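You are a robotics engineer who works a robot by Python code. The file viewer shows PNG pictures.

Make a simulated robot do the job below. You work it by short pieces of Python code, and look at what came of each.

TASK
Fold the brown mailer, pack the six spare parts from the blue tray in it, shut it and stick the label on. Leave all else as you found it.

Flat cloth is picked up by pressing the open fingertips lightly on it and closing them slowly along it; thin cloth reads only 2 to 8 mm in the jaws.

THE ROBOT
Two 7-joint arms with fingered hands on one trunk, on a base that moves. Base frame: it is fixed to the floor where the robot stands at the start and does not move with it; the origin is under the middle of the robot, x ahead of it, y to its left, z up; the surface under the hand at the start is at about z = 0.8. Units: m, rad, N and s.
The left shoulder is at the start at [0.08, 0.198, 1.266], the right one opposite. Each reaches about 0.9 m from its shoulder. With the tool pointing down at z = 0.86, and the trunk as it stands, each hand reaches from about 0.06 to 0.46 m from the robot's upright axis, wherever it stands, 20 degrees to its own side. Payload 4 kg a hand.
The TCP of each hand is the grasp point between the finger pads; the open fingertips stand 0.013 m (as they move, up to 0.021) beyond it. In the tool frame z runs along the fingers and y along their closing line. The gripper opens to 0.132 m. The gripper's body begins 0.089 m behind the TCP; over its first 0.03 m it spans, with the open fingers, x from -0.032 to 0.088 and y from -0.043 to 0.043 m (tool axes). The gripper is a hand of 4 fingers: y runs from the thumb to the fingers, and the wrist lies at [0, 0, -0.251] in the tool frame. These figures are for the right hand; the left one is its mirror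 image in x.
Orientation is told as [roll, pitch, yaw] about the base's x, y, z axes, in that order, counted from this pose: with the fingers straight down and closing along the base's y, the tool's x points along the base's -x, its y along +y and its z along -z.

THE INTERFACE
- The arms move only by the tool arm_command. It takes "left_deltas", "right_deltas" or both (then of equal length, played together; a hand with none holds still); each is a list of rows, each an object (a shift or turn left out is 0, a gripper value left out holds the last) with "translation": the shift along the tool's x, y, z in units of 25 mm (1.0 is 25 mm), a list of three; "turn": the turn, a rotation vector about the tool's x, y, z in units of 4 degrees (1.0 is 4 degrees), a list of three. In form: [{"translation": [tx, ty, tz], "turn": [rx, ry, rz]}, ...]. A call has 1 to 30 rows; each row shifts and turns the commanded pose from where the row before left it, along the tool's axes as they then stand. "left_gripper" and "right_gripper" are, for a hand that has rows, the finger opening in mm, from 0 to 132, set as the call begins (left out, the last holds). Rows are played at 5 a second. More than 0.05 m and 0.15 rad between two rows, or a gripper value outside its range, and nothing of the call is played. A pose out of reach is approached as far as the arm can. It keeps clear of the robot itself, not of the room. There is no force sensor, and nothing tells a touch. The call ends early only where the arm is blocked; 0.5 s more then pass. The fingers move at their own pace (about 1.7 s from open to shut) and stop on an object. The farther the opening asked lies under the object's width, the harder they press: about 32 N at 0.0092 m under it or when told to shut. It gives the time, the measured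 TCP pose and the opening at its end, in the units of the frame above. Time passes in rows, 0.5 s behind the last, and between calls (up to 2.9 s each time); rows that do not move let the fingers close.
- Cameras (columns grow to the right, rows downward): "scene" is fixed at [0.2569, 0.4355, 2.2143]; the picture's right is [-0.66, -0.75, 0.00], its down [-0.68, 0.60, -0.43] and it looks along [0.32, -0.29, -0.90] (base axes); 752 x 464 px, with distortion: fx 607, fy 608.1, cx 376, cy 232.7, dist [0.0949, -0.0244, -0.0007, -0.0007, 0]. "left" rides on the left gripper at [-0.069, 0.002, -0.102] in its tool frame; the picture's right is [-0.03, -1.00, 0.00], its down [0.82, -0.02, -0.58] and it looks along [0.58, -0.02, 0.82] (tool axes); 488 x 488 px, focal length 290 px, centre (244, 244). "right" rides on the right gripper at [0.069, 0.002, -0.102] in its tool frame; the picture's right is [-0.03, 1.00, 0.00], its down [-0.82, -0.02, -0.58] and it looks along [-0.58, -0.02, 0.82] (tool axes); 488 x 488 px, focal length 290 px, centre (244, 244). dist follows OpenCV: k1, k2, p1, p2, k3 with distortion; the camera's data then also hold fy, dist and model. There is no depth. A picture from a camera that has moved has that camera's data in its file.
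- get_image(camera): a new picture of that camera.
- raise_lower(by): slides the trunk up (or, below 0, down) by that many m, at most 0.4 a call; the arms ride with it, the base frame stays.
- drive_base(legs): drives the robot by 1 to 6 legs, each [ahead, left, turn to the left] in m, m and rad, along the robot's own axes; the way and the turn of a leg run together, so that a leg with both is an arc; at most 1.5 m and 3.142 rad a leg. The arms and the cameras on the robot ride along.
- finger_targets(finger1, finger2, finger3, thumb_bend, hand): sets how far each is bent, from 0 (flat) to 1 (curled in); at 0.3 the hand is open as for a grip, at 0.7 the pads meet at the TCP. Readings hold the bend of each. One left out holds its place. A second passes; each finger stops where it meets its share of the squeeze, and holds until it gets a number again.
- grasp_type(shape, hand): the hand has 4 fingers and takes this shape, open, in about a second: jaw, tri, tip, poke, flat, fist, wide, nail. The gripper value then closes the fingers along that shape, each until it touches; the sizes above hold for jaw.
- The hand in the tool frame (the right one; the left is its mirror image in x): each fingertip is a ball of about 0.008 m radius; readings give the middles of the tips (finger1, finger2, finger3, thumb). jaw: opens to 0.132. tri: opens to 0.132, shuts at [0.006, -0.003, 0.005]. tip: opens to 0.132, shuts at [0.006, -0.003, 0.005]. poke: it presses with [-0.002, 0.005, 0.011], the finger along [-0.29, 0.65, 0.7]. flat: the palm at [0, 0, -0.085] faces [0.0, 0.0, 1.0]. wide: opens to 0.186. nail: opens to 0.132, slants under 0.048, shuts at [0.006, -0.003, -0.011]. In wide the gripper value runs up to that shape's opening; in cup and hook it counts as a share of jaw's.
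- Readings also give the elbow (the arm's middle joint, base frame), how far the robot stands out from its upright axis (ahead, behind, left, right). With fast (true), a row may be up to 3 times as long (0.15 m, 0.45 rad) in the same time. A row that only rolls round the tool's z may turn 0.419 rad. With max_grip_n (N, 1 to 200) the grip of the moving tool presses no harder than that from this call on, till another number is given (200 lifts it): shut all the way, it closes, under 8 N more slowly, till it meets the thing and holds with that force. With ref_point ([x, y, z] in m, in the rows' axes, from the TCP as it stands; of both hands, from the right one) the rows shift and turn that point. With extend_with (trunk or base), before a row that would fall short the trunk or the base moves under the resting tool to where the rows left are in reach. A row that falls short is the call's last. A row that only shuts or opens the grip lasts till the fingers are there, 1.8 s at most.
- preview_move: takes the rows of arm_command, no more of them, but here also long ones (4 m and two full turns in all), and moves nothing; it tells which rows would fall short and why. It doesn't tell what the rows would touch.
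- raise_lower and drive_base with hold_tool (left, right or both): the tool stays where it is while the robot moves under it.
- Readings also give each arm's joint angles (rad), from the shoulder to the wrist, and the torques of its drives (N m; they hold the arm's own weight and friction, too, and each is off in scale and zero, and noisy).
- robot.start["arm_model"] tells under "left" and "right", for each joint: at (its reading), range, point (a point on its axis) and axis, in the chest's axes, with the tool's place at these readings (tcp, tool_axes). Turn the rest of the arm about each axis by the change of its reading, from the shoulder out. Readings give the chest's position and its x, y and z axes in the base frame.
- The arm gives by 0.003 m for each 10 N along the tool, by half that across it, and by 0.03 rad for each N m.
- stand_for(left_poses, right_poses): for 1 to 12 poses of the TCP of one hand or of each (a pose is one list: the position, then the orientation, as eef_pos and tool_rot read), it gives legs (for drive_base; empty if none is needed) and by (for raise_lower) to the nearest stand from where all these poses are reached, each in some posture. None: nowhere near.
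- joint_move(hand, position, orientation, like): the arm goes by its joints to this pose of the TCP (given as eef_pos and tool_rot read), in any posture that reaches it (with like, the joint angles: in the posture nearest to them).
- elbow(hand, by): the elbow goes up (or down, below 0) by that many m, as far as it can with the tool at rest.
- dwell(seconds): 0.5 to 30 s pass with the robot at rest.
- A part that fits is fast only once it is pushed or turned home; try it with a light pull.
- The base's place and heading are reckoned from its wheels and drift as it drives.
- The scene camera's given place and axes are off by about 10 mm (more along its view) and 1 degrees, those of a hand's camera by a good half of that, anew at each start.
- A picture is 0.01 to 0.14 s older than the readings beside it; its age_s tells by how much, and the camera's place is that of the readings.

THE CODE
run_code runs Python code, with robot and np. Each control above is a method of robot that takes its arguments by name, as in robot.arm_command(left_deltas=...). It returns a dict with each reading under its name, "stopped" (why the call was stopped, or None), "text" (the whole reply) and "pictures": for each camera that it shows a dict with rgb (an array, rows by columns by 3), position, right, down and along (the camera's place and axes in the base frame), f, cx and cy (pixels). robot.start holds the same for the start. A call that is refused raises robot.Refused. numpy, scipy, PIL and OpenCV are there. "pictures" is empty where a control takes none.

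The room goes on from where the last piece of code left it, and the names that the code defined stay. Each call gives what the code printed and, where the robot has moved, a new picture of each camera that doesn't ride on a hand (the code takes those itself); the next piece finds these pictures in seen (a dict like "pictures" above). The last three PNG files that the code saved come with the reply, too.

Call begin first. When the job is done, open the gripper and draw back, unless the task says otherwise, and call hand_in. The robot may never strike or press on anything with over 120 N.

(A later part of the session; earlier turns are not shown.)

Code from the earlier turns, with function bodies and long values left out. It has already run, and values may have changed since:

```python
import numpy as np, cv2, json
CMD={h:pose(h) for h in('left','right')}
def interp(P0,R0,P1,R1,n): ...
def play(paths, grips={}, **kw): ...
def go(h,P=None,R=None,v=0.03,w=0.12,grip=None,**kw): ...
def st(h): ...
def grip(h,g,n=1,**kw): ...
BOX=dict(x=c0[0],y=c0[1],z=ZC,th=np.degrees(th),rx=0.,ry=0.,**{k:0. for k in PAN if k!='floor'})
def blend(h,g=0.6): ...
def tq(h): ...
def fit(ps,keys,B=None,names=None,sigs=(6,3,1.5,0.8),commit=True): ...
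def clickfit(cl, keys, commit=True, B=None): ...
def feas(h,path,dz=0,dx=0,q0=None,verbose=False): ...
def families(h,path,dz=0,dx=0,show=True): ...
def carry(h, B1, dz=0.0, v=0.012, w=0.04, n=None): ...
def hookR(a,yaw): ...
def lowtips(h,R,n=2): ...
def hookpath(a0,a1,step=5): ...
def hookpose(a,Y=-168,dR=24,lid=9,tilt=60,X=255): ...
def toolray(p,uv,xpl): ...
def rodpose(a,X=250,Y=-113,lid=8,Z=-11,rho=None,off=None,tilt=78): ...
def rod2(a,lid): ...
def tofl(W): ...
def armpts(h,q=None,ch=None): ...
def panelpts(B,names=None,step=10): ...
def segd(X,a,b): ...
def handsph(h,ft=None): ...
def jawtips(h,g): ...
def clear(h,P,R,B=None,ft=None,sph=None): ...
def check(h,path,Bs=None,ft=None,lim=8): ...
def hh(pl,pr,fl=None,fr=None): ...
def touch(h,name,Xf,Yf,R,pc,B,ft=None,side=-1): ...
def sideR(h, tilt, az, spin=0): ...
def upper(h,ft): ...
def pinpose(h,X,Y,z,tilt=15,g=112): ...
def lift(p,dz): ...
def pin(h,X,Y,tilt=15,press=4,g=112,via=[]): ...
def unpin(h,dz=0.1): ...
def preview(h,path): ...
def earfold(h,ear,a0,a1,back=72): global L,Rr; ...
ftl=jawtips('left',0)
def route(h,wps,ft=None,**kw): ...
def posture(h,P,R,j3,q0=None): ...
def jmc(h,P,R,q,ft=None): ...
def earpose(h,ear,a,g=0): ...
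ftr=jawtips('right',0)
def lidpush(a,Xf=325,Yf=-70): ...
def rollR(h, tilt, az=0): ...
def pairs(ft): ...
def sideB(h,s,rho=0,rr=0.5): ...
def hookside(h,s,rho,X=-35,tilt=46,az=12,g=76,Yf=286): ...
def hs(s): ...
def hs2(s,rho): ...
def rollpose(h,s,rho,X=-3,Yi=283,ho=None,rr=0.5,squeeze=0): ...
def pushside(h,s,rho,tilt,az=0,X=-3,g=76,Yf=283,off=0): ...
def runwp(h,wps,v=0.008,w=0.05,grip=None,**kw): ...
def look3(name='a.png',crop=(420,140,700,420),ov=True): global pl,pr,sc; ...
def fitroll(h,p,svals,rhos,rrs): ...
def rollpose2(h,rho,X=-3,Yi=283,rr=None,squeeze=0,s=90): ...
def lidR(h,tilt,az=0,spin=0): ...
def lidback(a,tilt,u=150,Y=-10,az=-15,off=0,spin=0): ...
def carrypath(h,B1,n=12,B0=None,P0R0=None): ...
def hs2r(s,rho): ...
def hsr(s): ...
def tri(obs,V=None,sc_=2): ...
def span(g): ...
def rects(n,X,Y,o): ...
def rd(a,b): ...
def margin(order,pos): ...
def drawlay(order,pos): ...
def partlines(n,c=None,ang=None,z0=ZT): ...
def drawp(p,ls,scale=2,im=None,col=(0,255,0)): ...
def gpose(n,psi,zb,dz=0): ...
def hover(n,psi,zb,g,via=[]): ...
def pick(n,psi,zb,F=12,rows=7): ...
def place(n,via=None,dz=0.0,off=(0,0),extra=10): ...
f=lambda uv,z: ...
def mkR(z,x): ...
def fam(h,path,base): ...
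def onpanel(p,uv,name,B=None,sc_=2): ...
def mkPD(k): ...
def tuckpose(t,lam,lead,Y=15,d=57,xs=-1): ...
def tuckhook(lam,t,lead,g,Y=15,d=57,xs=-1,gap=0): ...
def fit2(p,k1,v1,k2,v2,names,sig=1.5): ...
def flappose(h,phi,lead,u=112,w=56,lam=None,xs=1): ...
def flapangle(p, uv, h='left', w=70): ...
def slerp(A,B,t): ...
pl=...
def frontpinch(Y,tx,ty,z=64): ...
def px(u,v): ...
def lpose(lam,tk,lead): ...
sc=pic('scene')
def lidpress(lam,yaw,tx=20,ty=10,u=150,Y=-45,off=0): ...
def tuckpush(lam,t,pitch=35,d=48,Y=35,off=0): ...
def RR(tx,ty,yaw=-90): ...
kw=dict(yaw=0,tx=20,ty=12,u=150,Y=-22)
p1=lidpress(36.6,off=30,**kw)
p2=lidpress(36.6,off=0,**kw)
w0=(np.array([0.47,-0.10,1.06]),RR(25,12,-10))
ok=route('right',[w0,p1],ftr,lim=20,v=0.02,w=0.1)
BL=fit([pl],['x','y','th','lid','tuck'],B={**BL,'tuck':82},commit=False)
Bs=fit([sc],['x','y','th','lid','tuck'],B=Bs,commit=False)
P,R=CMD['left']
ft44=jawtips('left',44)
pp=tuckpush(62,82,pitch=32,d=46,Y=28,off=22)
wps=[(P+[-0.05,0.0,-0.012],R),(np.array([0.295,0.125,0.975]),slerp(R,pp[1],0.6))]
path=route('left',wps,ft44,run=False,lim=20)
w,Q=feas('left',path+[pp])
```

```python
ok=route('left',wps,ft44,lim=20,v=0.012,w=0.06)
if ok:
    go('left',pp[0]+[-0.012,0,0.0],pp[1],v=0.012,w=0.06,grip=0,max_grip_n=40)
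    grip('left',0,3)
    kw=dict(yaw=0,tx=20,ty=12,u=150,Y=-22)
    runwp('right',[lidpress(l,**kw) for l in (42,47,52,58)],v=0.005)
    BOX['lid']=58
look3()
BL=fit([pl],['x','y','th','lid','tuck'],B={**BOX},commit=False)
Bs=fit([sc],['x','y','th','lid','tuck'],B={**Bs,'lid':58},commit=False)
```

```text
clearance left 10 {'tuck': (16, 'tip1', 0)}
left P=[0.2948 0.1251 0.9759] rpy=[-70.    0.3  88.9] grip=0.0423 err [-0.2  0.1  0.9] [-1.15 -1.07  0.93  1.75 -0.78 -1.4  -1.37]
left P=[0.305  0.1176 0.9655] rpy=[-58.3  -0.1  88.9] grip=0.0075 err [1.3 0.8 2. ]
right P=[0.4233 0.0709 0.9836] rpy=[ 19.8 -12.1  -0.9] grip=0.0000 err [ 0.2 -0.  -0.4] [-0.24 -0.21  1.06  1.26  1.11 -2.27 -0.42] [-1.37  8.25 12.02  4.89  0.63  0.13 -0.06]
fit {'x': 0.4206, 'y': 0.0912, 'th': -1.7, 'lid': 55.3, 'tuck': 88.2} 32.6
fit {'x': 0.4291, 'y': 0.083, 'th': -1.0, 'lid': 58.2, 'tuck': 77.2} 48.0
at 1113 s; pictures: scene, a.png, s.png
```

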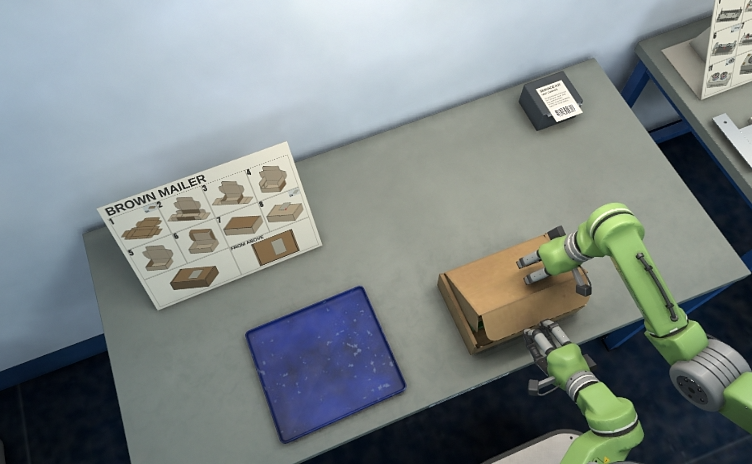

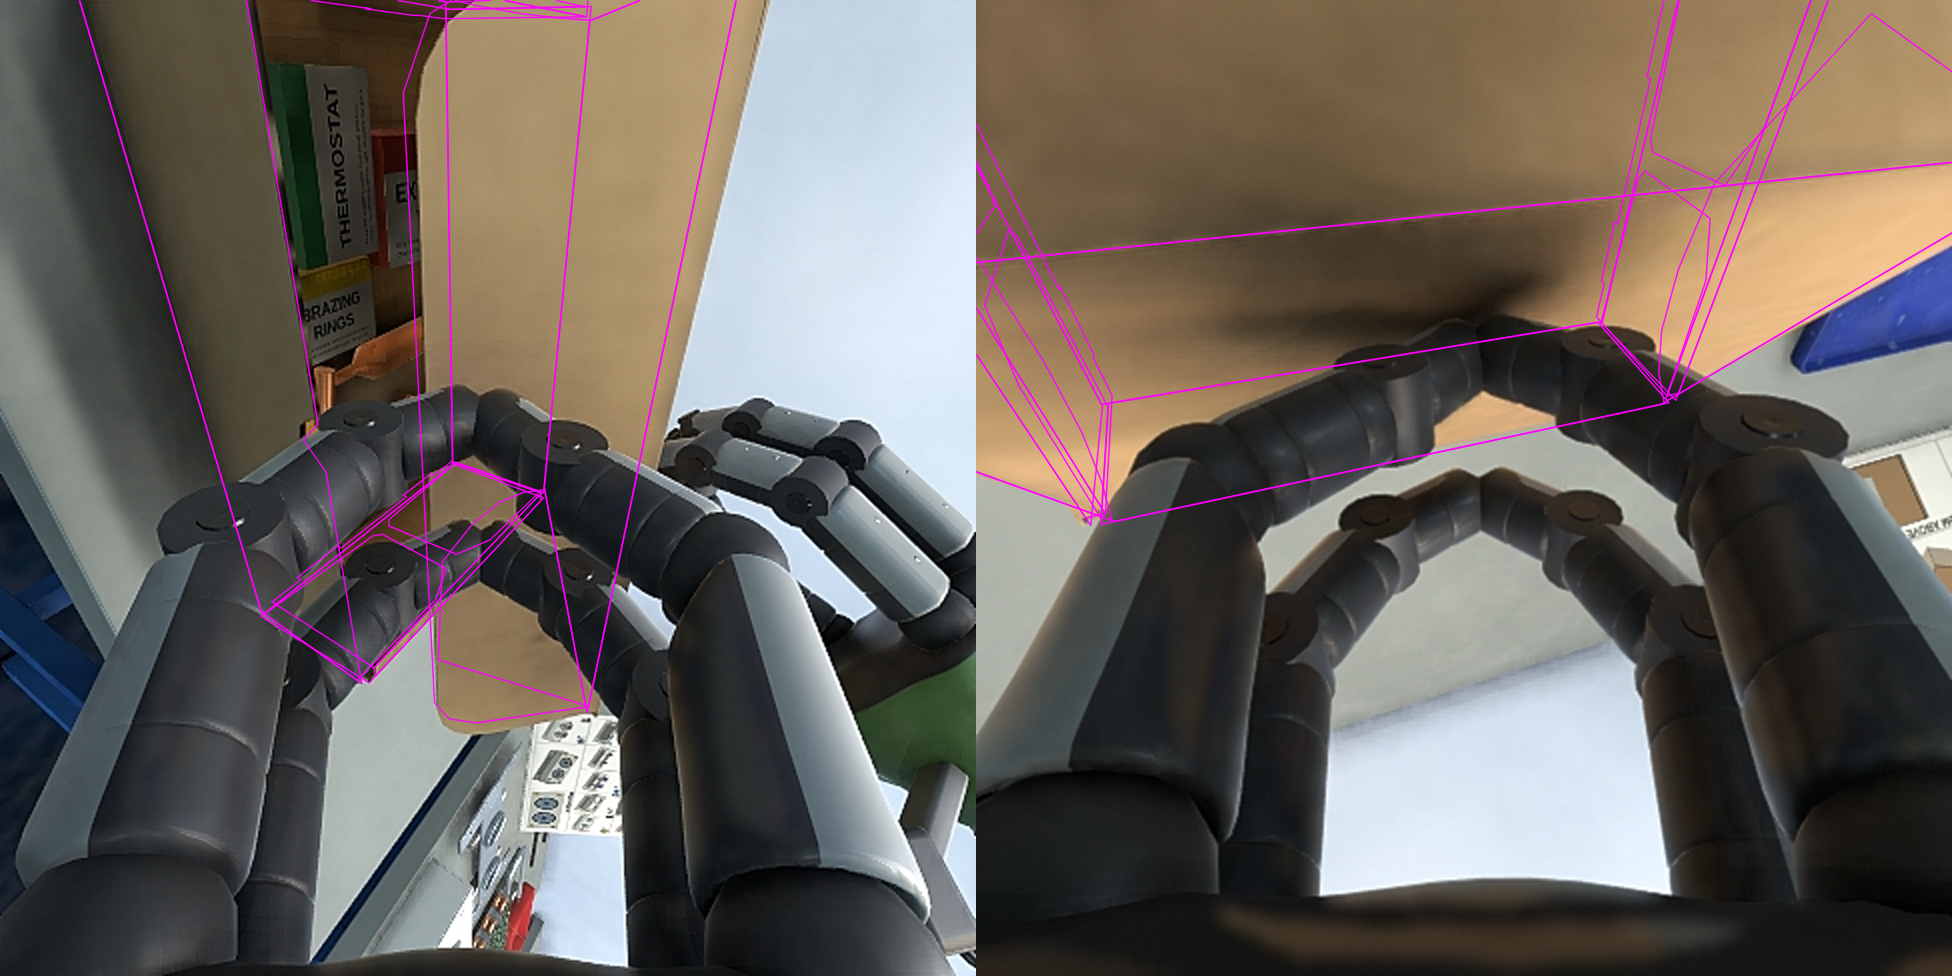

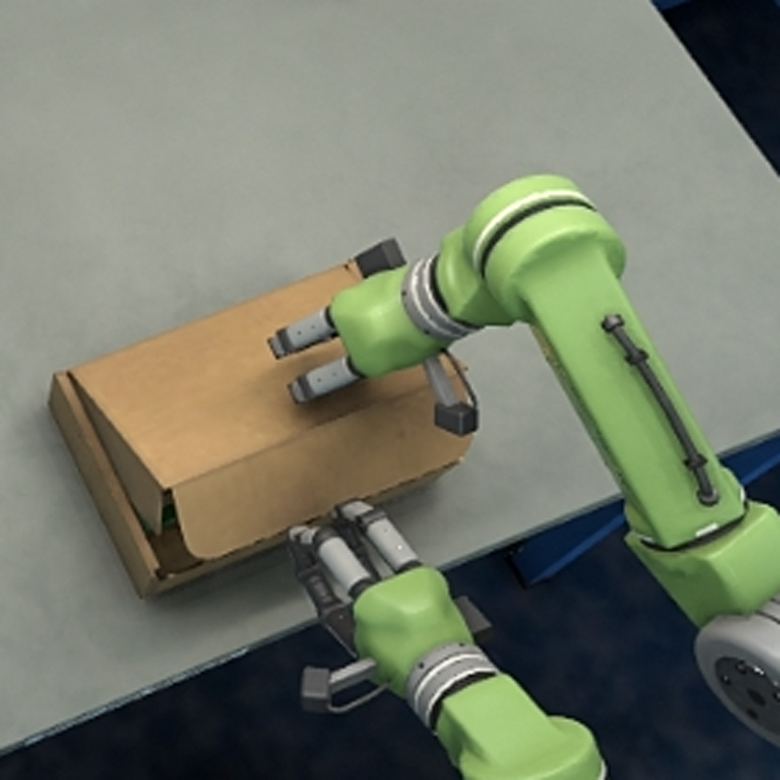

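```python
BOX.update(x=0.430,y=0.087,th=-1.0,lid=58,tuck=80)
kw=dict(yaw=0,tx=20,ty=12,u=145,Y=-22)
runwp('right',[lidpress(l,**kw) for l in (62,)],v=0.004)
BOX['lid']=61.5
kt=dict(pitch=32,Y=28)
W=[tuckpush(61.5,80,d=50,off=6,**kt),tuckpush(61.5,88,d=51,**kt),tuckpush(61.5,96,d=52,**kt)]
for p in W: print(p[0].round(3),hh(p,CMD['right'],ftl,ftr))
runwp('left',W,v=0.004)
BOX['tuck']=96
look3()
Bs=fit([sc],['x','y','th','lid','tuck'],B={**Bs,'lid':62,'tuck':94},commit=False)
```

```text
right P=[0.4199 0.0709 0.9733] rpy=[ 19.8 -12.   -0.9] grip=0.0000 err [-0.5 -0.1  0.3] [-0.25 -0.22  1.03  1.27  1.09 -2.24 -0.45] [-0.6   7.49 11.49  4.8   0.4   0.16 -0.01]
[0.325 0.117 0.954] (55, 'dist2', 'dist0')
[0.333 0.117 0.944] (49, 'dist2', 'dist0')
[0.33  0.117 0.924] (59, 'dist2', 'dist0')
left P=[0.3298 0.1154 0.9265] rpy=[-58.4   0.   88.9] grip=0.0001 err [-0.3 -1.3  2.1] [-0.92 -0.96  0.98  1.61 -0.53 -1.24 -1.68] [ 0.92  0.26  7.83  6.31 -0.47  0.01 -0.06]
fit {'x': 0.4275, 'y': 0.0831, 'th': -1.2, 'lid': 62.5, 'tuck': 94.7} 42.6
at 1118 s; pictures: scene, a.png, s.png
```

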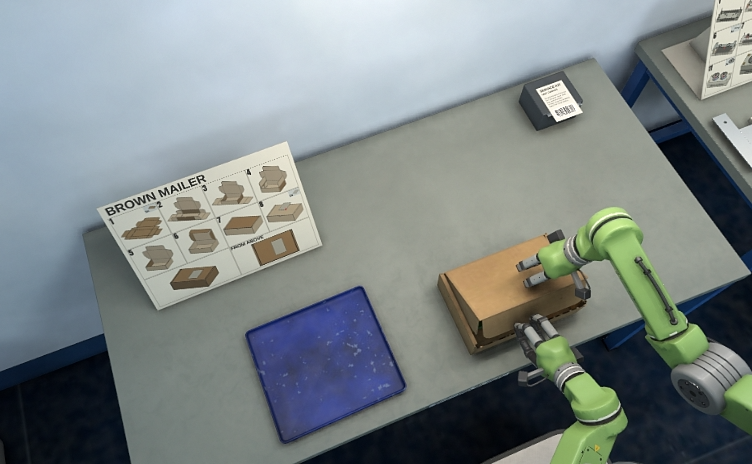

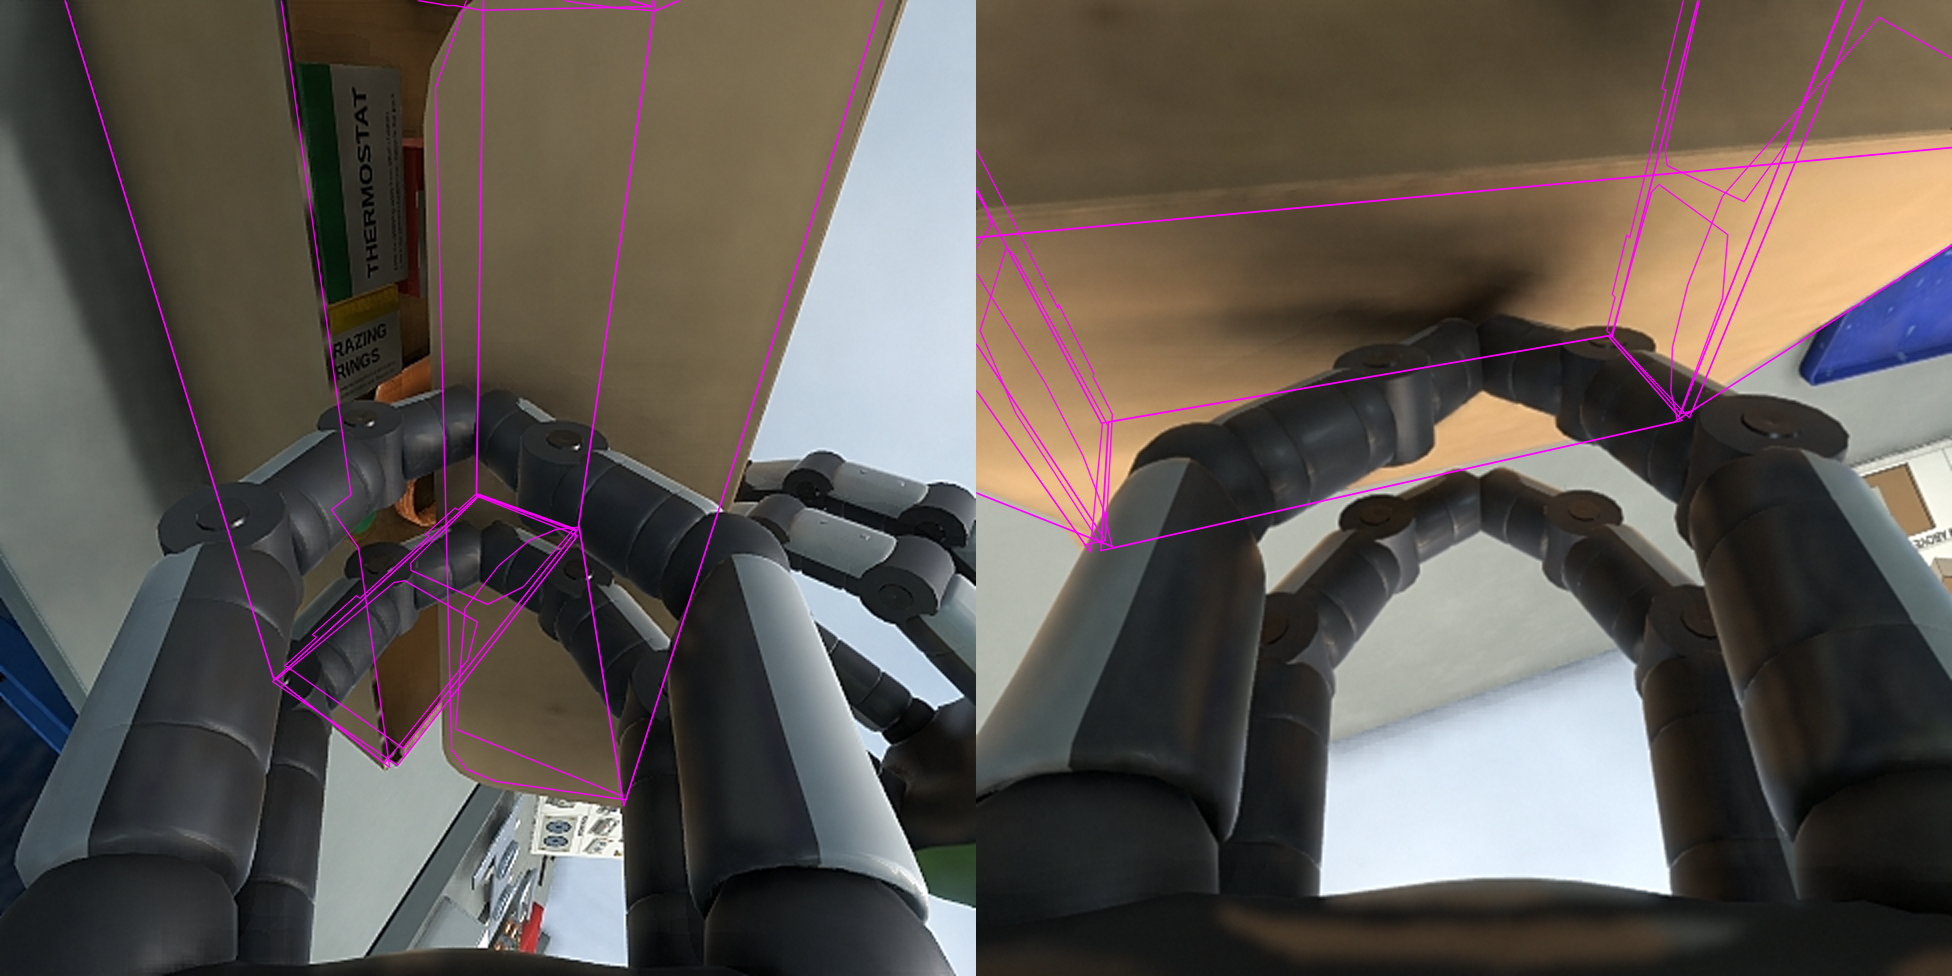

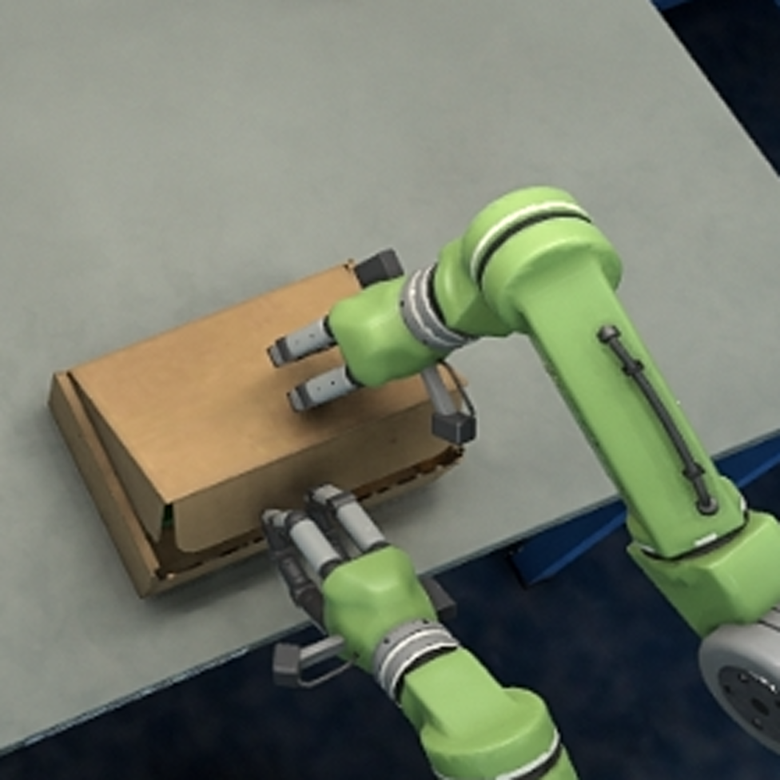

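```python
def both(seq,n=3,**k):
    # seq of (lam,t,d)
    L=[];Rr=[];cl=CMD['left'];cr=CMD['right']
    for lam,t,d in seq:
        a=tuckpush(lam-0.5,t,d=d,**kt); b=lidpress(lam,**kw)
        L+=interp(*cl,*a,n); Rr+=interp(*cr,*b,n); cl,cr=a,b
        print(a[0].round(3),hh(a,b,ftl,ftr),{k_:v for k_,v in clear('left',*a,{**BOX,'lid':lam-0.5,'tuck':t},ftl).items() if v[0]<15})
    r=play({'left':L,'right':Rr}); BOX.update(lid=lam-0.5,tuck=t); print(st('left'),tq('left')); print(st('right'),tq('right'))
both([(62,103,52),(66,105,49)])
look3()
Bs=fit([sc],['x','y','th','lid','tuck'],B={**Bs,'lid':66,'tuck':103},commit=False)
```

```text
[0.336 0.117 0.921] (55, 'dist2', 'tip0') {'tuck': (0, 'tip3')}
[0.335 0.117 0.91 ] (51, 'dist2', 'tip0') {'front': (12, 'dist0'), 'tuck': (0, 'tip3')}
left P=[0.3372 0.1161 0.9109] rpy=[-58.2   0.2  89.1] grip=0.0001 [ 0.8   2.05  8.36  6.22 -0.62 -0.05 -0.07]
right P=[0.4138 0.0714 0.9645] rpy=[ 19.8 -12.1  -1. ] grip=0.0000 [-0.92  6.86 11.27  4.91  0.46  0.03  0.04]
fit {'x': 0.4284, 'y': 0.0827, 'th': -1.2, 'lid': 67.2, 'tuck': 90.6} 40.4
at 1119 s; pictures: scene, a.png, s.png
```

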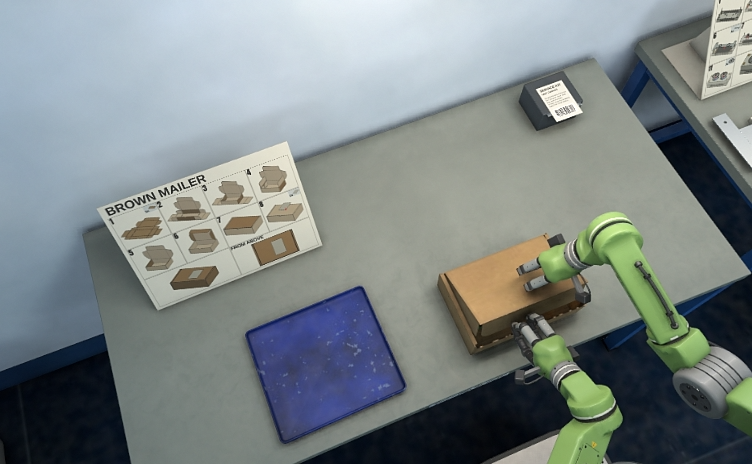

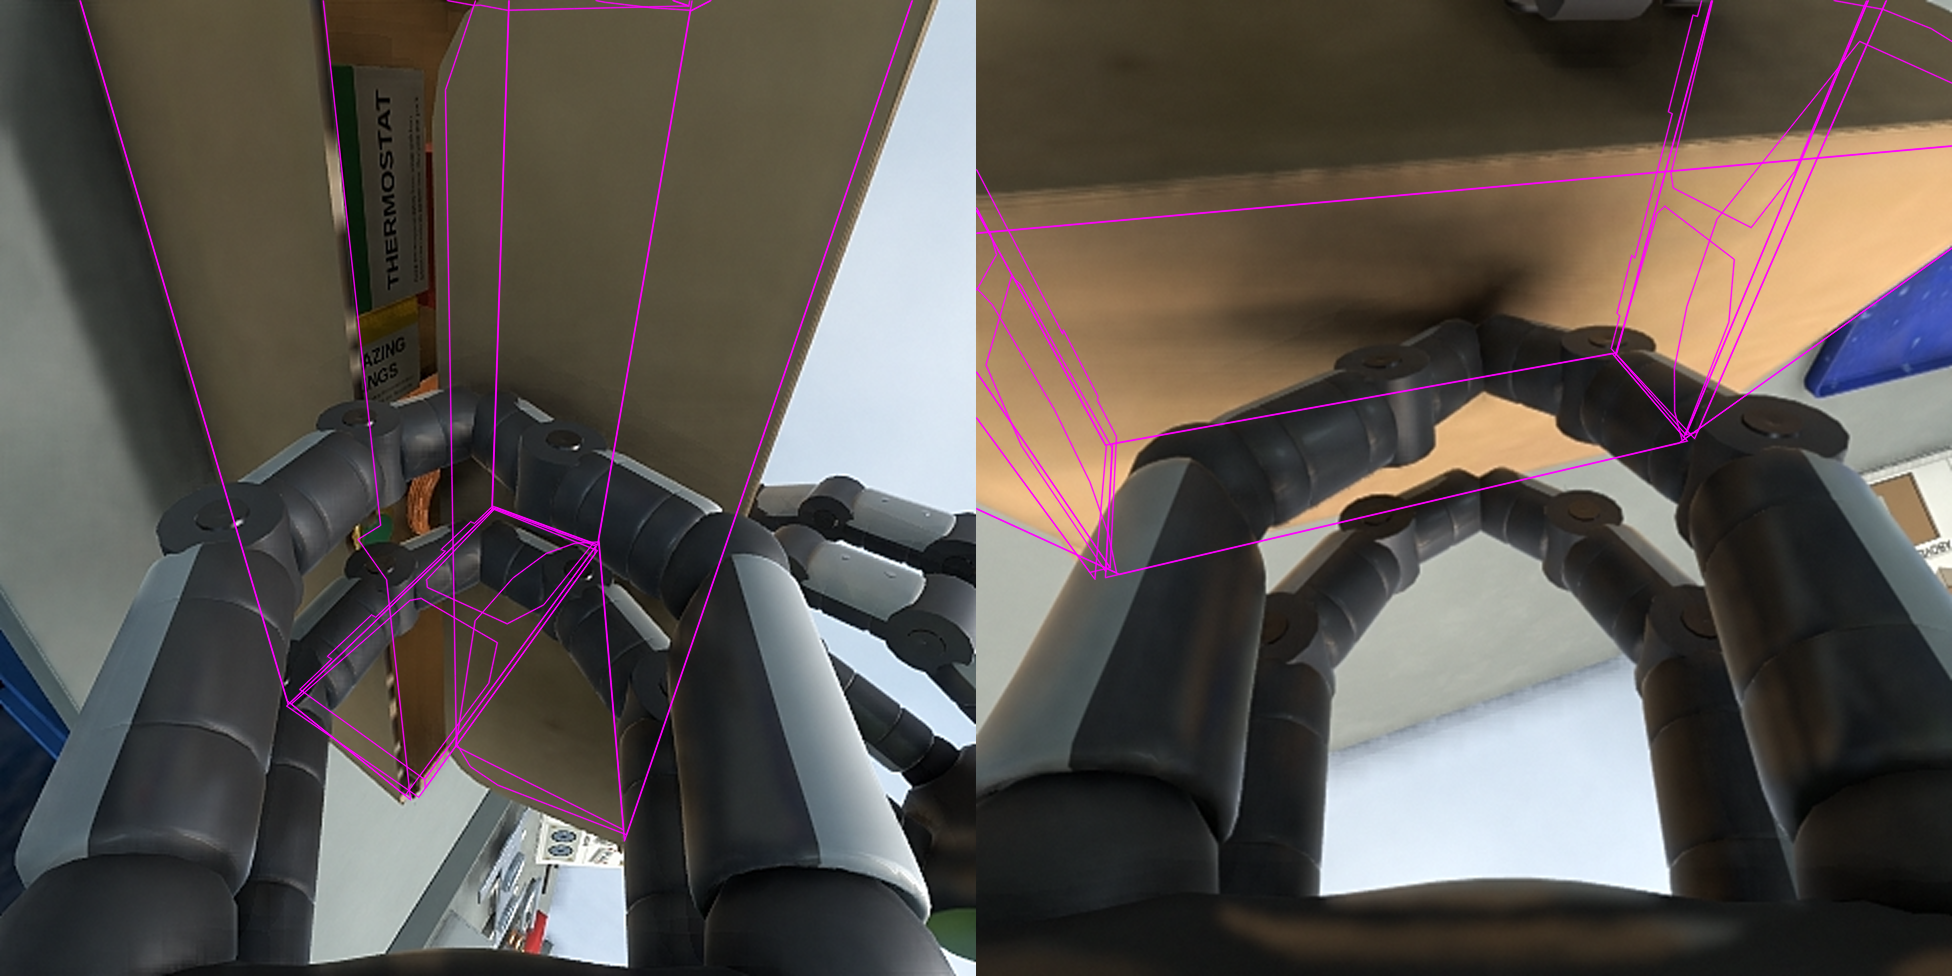

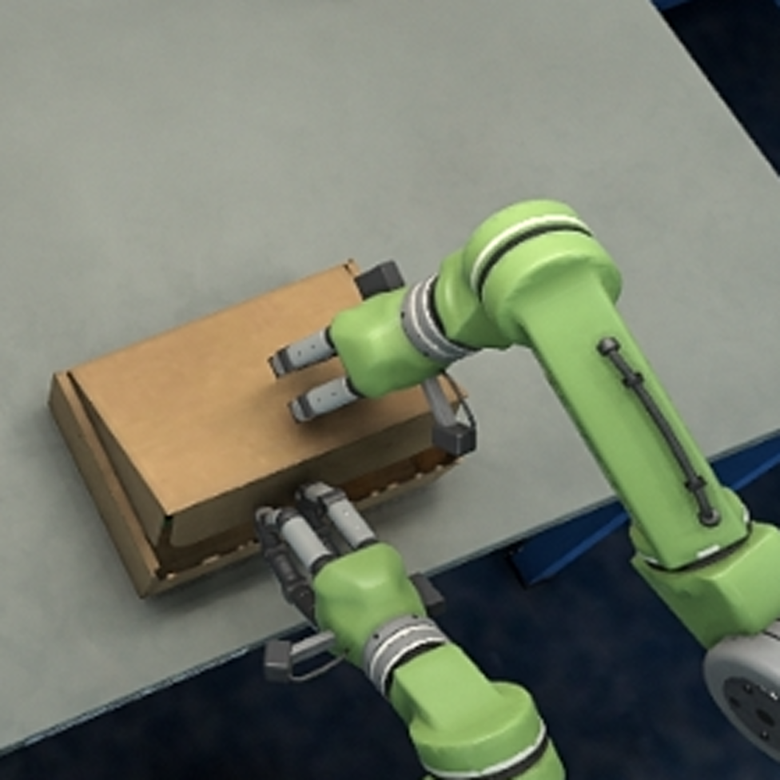

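```python
both([(69,104,42),(72.5,103,33)])
look3()
```

```text
[0.334 0.117 0.908] (47, 'dist2', 'tip0') {'front': (10, 'dist0'), 'tuck': (0, 'tip3')}
[0.333 0.117 0.906] (43, 'dist2', 'dist0') {'front': (8, 'dist0'), 'tuck': (0, 'tip3')}
left P=[0.3335 0.1171 0.9067] rpy=[-58.2   0.2  89.1] grip=0.0001 [ 0.03  2.39  8.61  6.92 -0.71  0.06 -0.05]
right P=[0.4085 0.0706 0.9493] rpy=[ 19.8 -12.   -1. ] grip=0.0000 [-1.25  6.78 10.85  4.77  0.45  0.   -0.05]
at 1121 s; pictures: scene, a.png, s.png
```

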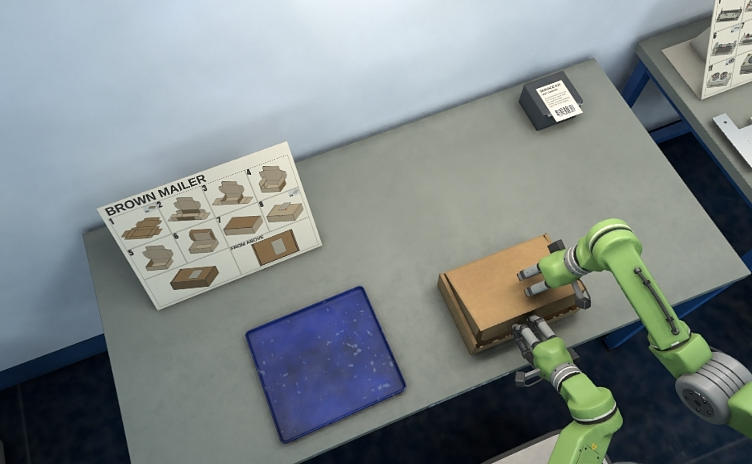

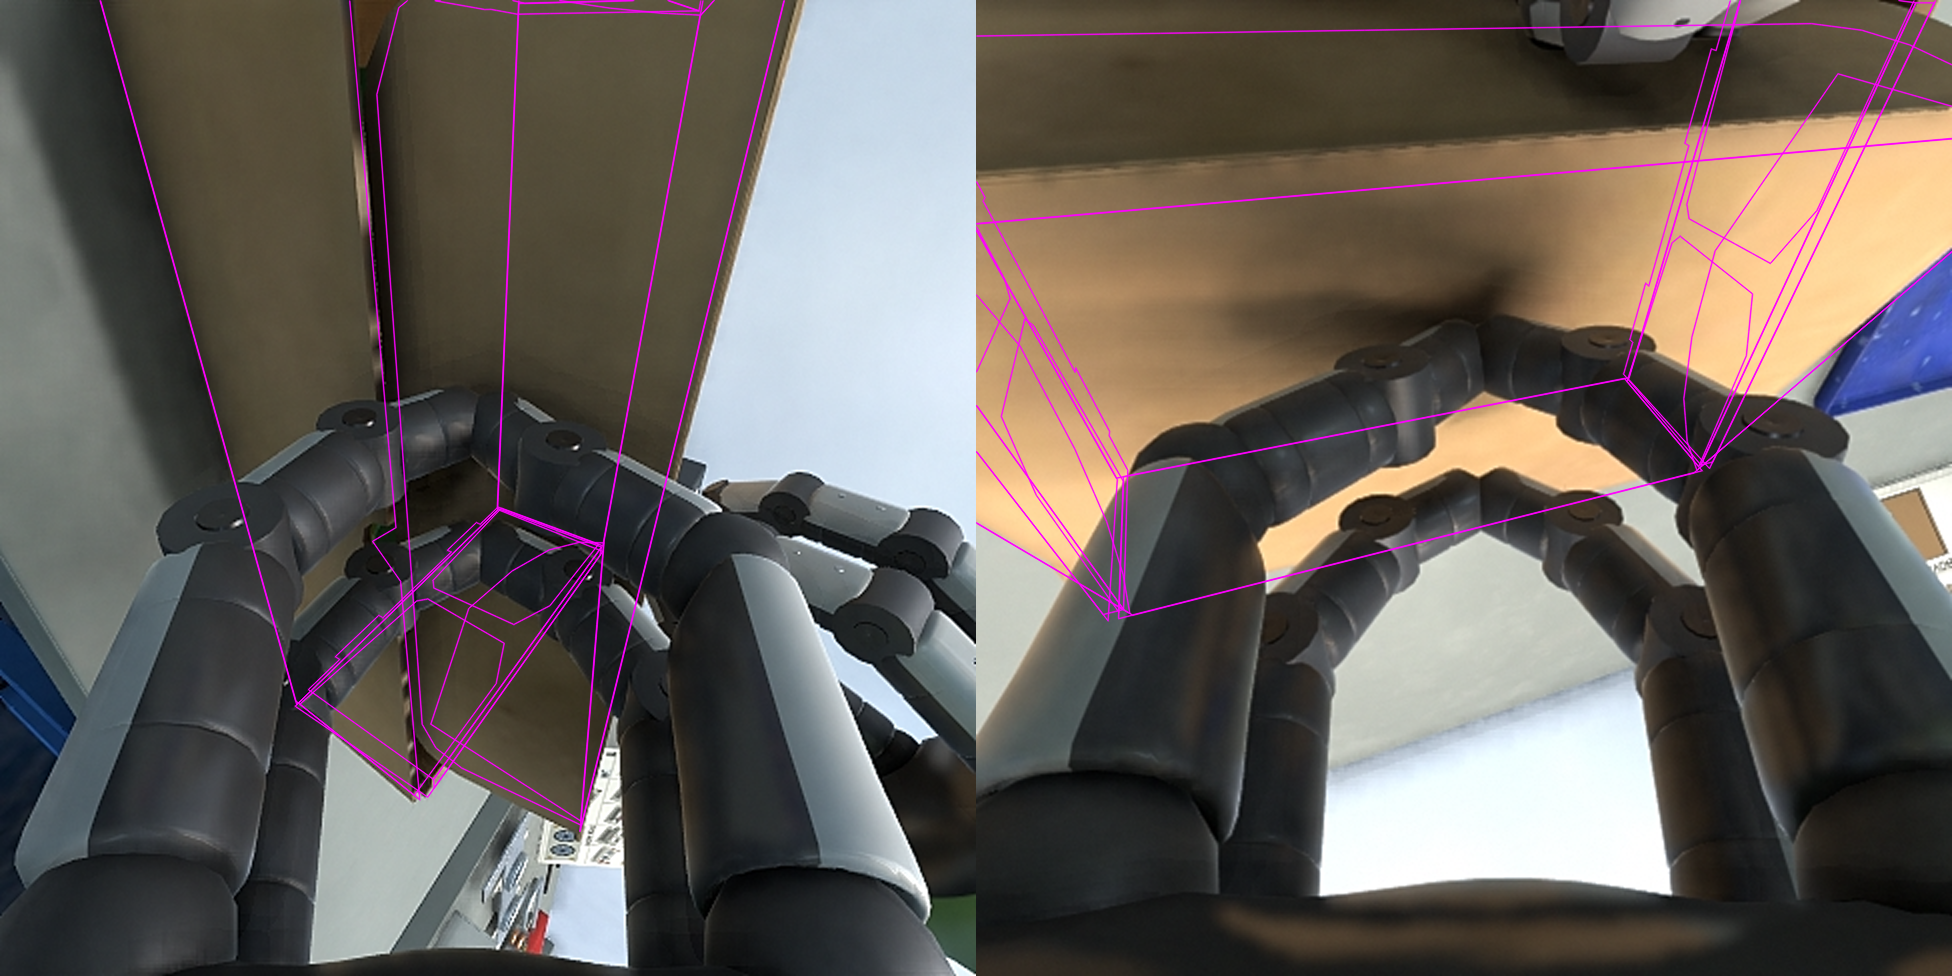

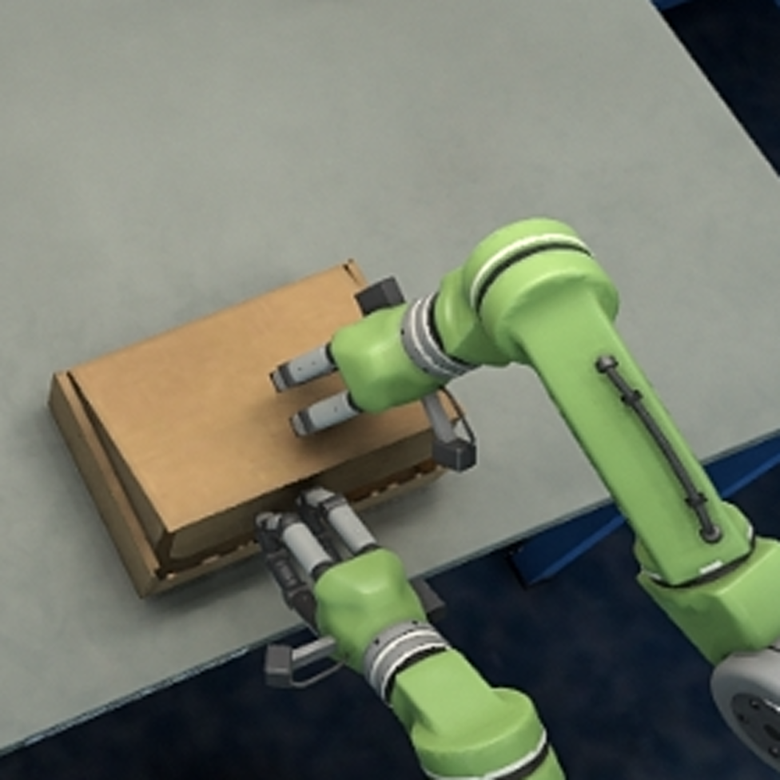

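```python
both([(75,101,27)])
P,R=CMD['left']
go('left',P+[-0.035,0.0,0.012],R,v=0.006)
runwp('right',[lidpress(l,**kw) for l in (79,83)],v=0.004)
BOX.update(lid=82.5,tuck=93)
look3()
```

```text
[0.331 0.117 0.904] (41, 'dist2', 'dist0') {'front': (7, 'tip1'), 'lid': (12, 'dist2'), 'tuck': (0, 'tip3')}
left P=[0.3337 0.1155 0.9051] rpy=[-58.2   0.3  89.1] grip=0.0001 [ 0.58  1.77  8.27  6.67 -0.77 -0.06 -0.08]
right P=[0.405  0.0714 0.943 ] rpy=[ 19.8 -12.1  -0.9] grip=0.0000 [-1.56  7.02 11.08  3.99  0.43  0.    0.04]
left P=[0.2982 0.1175 0.9181] rpy=[-58.2   0.1  89. ] grip=0.0001 err [2.1 0.7 1.7]
right P=[0.399  0.0706 0.9251] rpy=[ 19.8 -12.1  -0.9] grip=0.0000 err [ 0.  -0.7  0.6] [-0.26 -0.31  0.96  1.34  0.99 -2.08 -0.56] [-0.59  6.36 10.81  4.63  0.47  0.05 -0.04]
at 1125 s; pictures: scene, a.png, s.png
```

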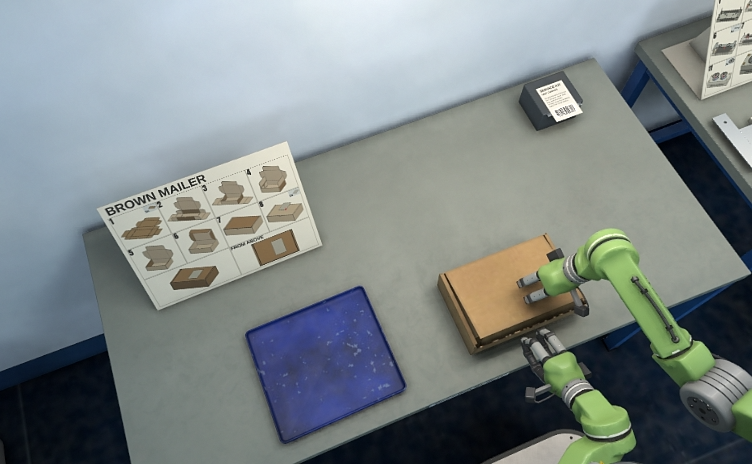

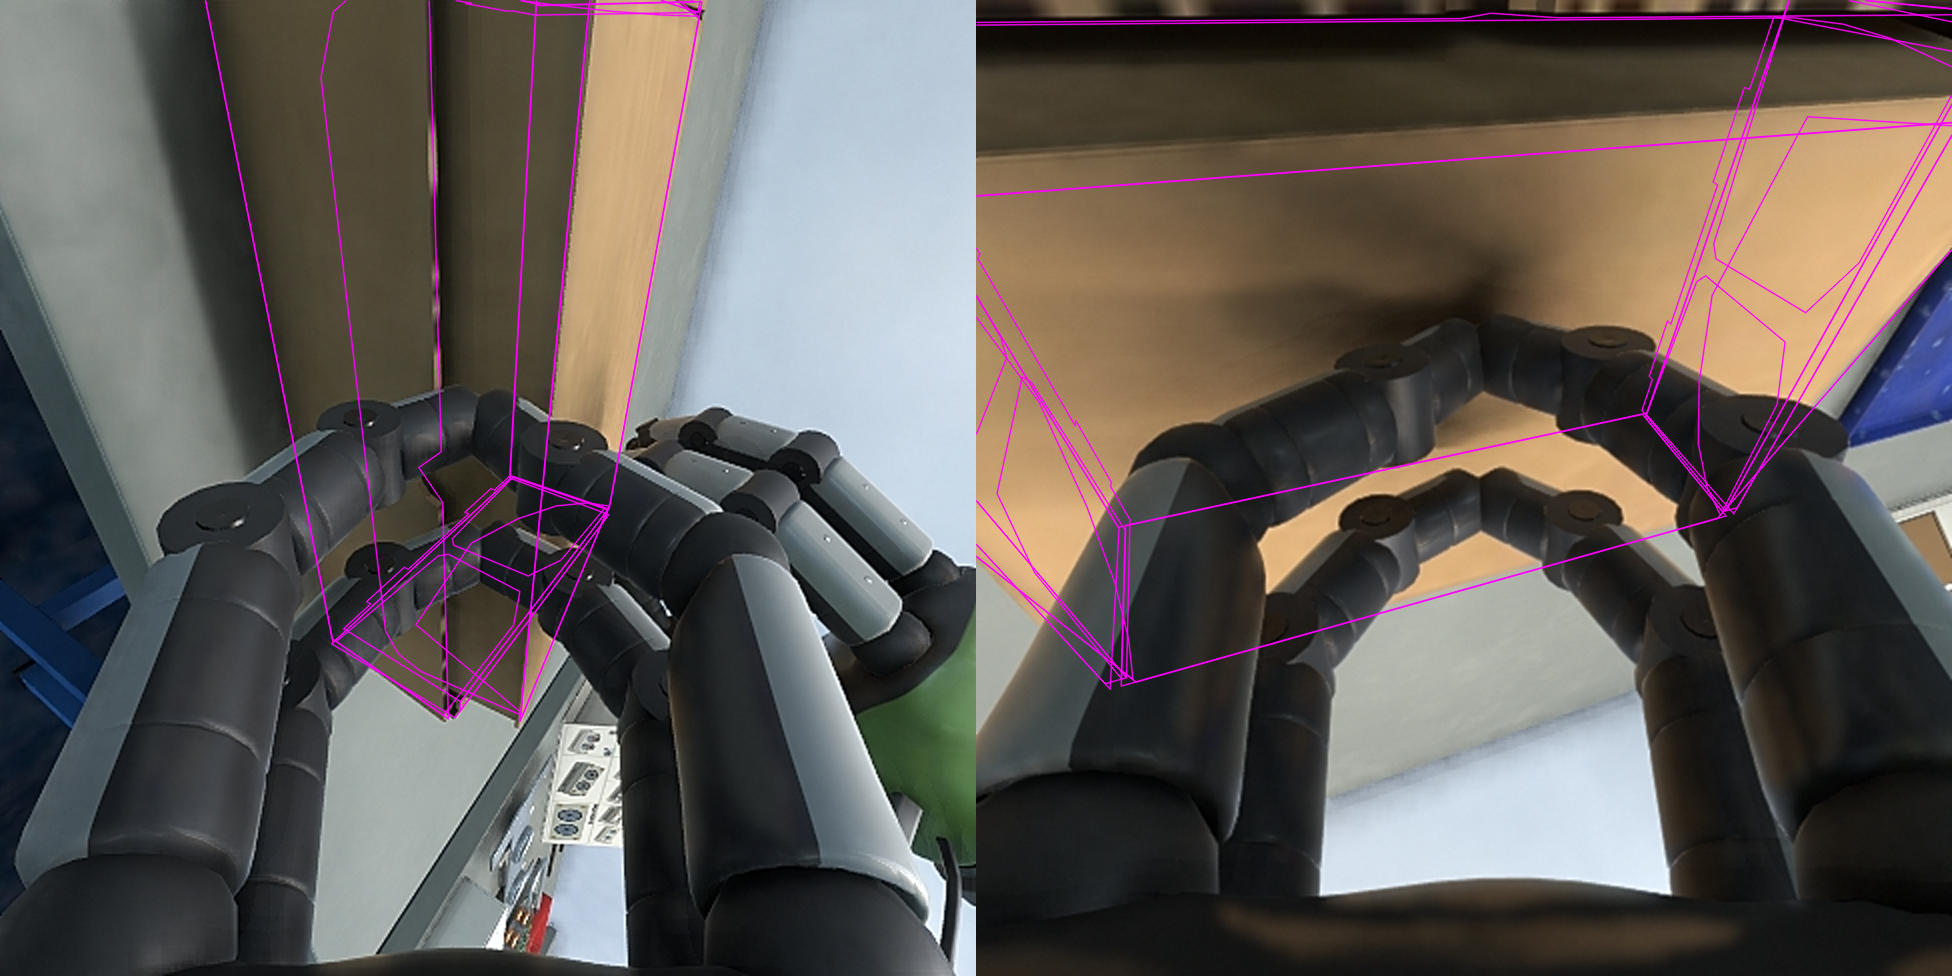

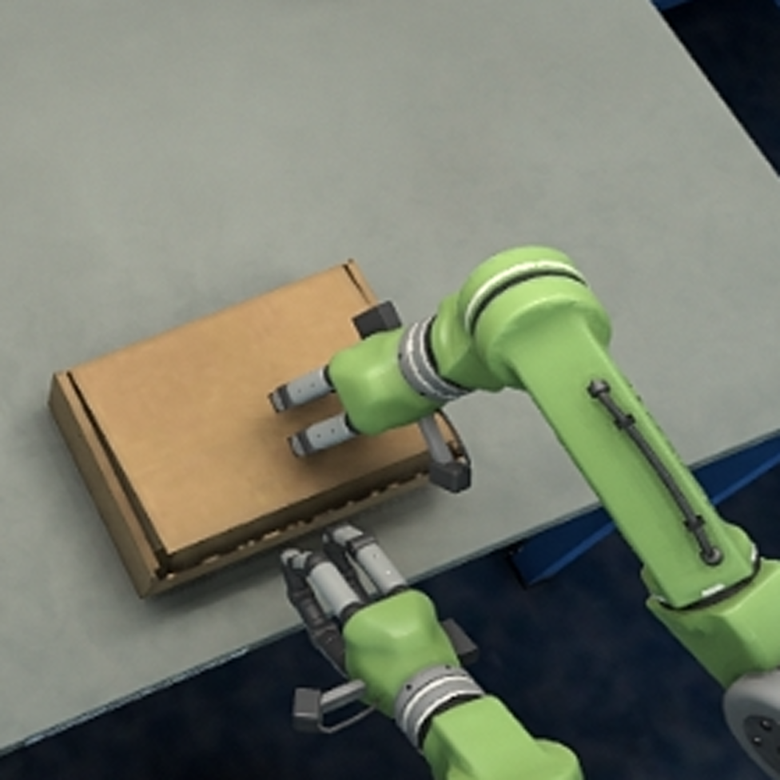

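```python
kw=dict(yaw=0,tx=20,ty=12,u=148,Y=-22)
for l in (87,90,91.5):
    runwp('right',[lidpress(l,**kw)],v=0.003)
BOX.update(lid=91,tuck=90)
look3()
```

```text
right P=[0.3926 0.0708 0.9133] rpy=[ 19.8 -12.   -0.9] grip=0.0000 err [-1.4 -0.6 -1.5] [-0.26 -0.33  0.94  1.35  0.97 -2.05 -0.58] [-0.4   6.88 12.34  5.64  0.54  0.14  0.04]
right P=[0.3924 0.071  0.9058] rpy=[ 19.8 -12.   -0.9] grip=0.0000 err [-0.6 -0.4 -1.3] [-0.26 -0.33  0.92  1.35  0.95 -2.02 -0.6 ] [-1.32  6.71 10.71  4.54  0.45  0.16  0.  ]
right P=[0.3917 0.0718 0.904 ] rpy=[ 19.8 -12.1  -0.9] grip=0.0000 err [-0.9  0.4  0.7] [-0.26 -0.33  0.92  1.35  0.95 -2.01 -0.61] [-1.04  6.26 11.    4.97  0.43  0.2  -0.03]
at 1129 s; pictures: scene, a.png, s.png
```

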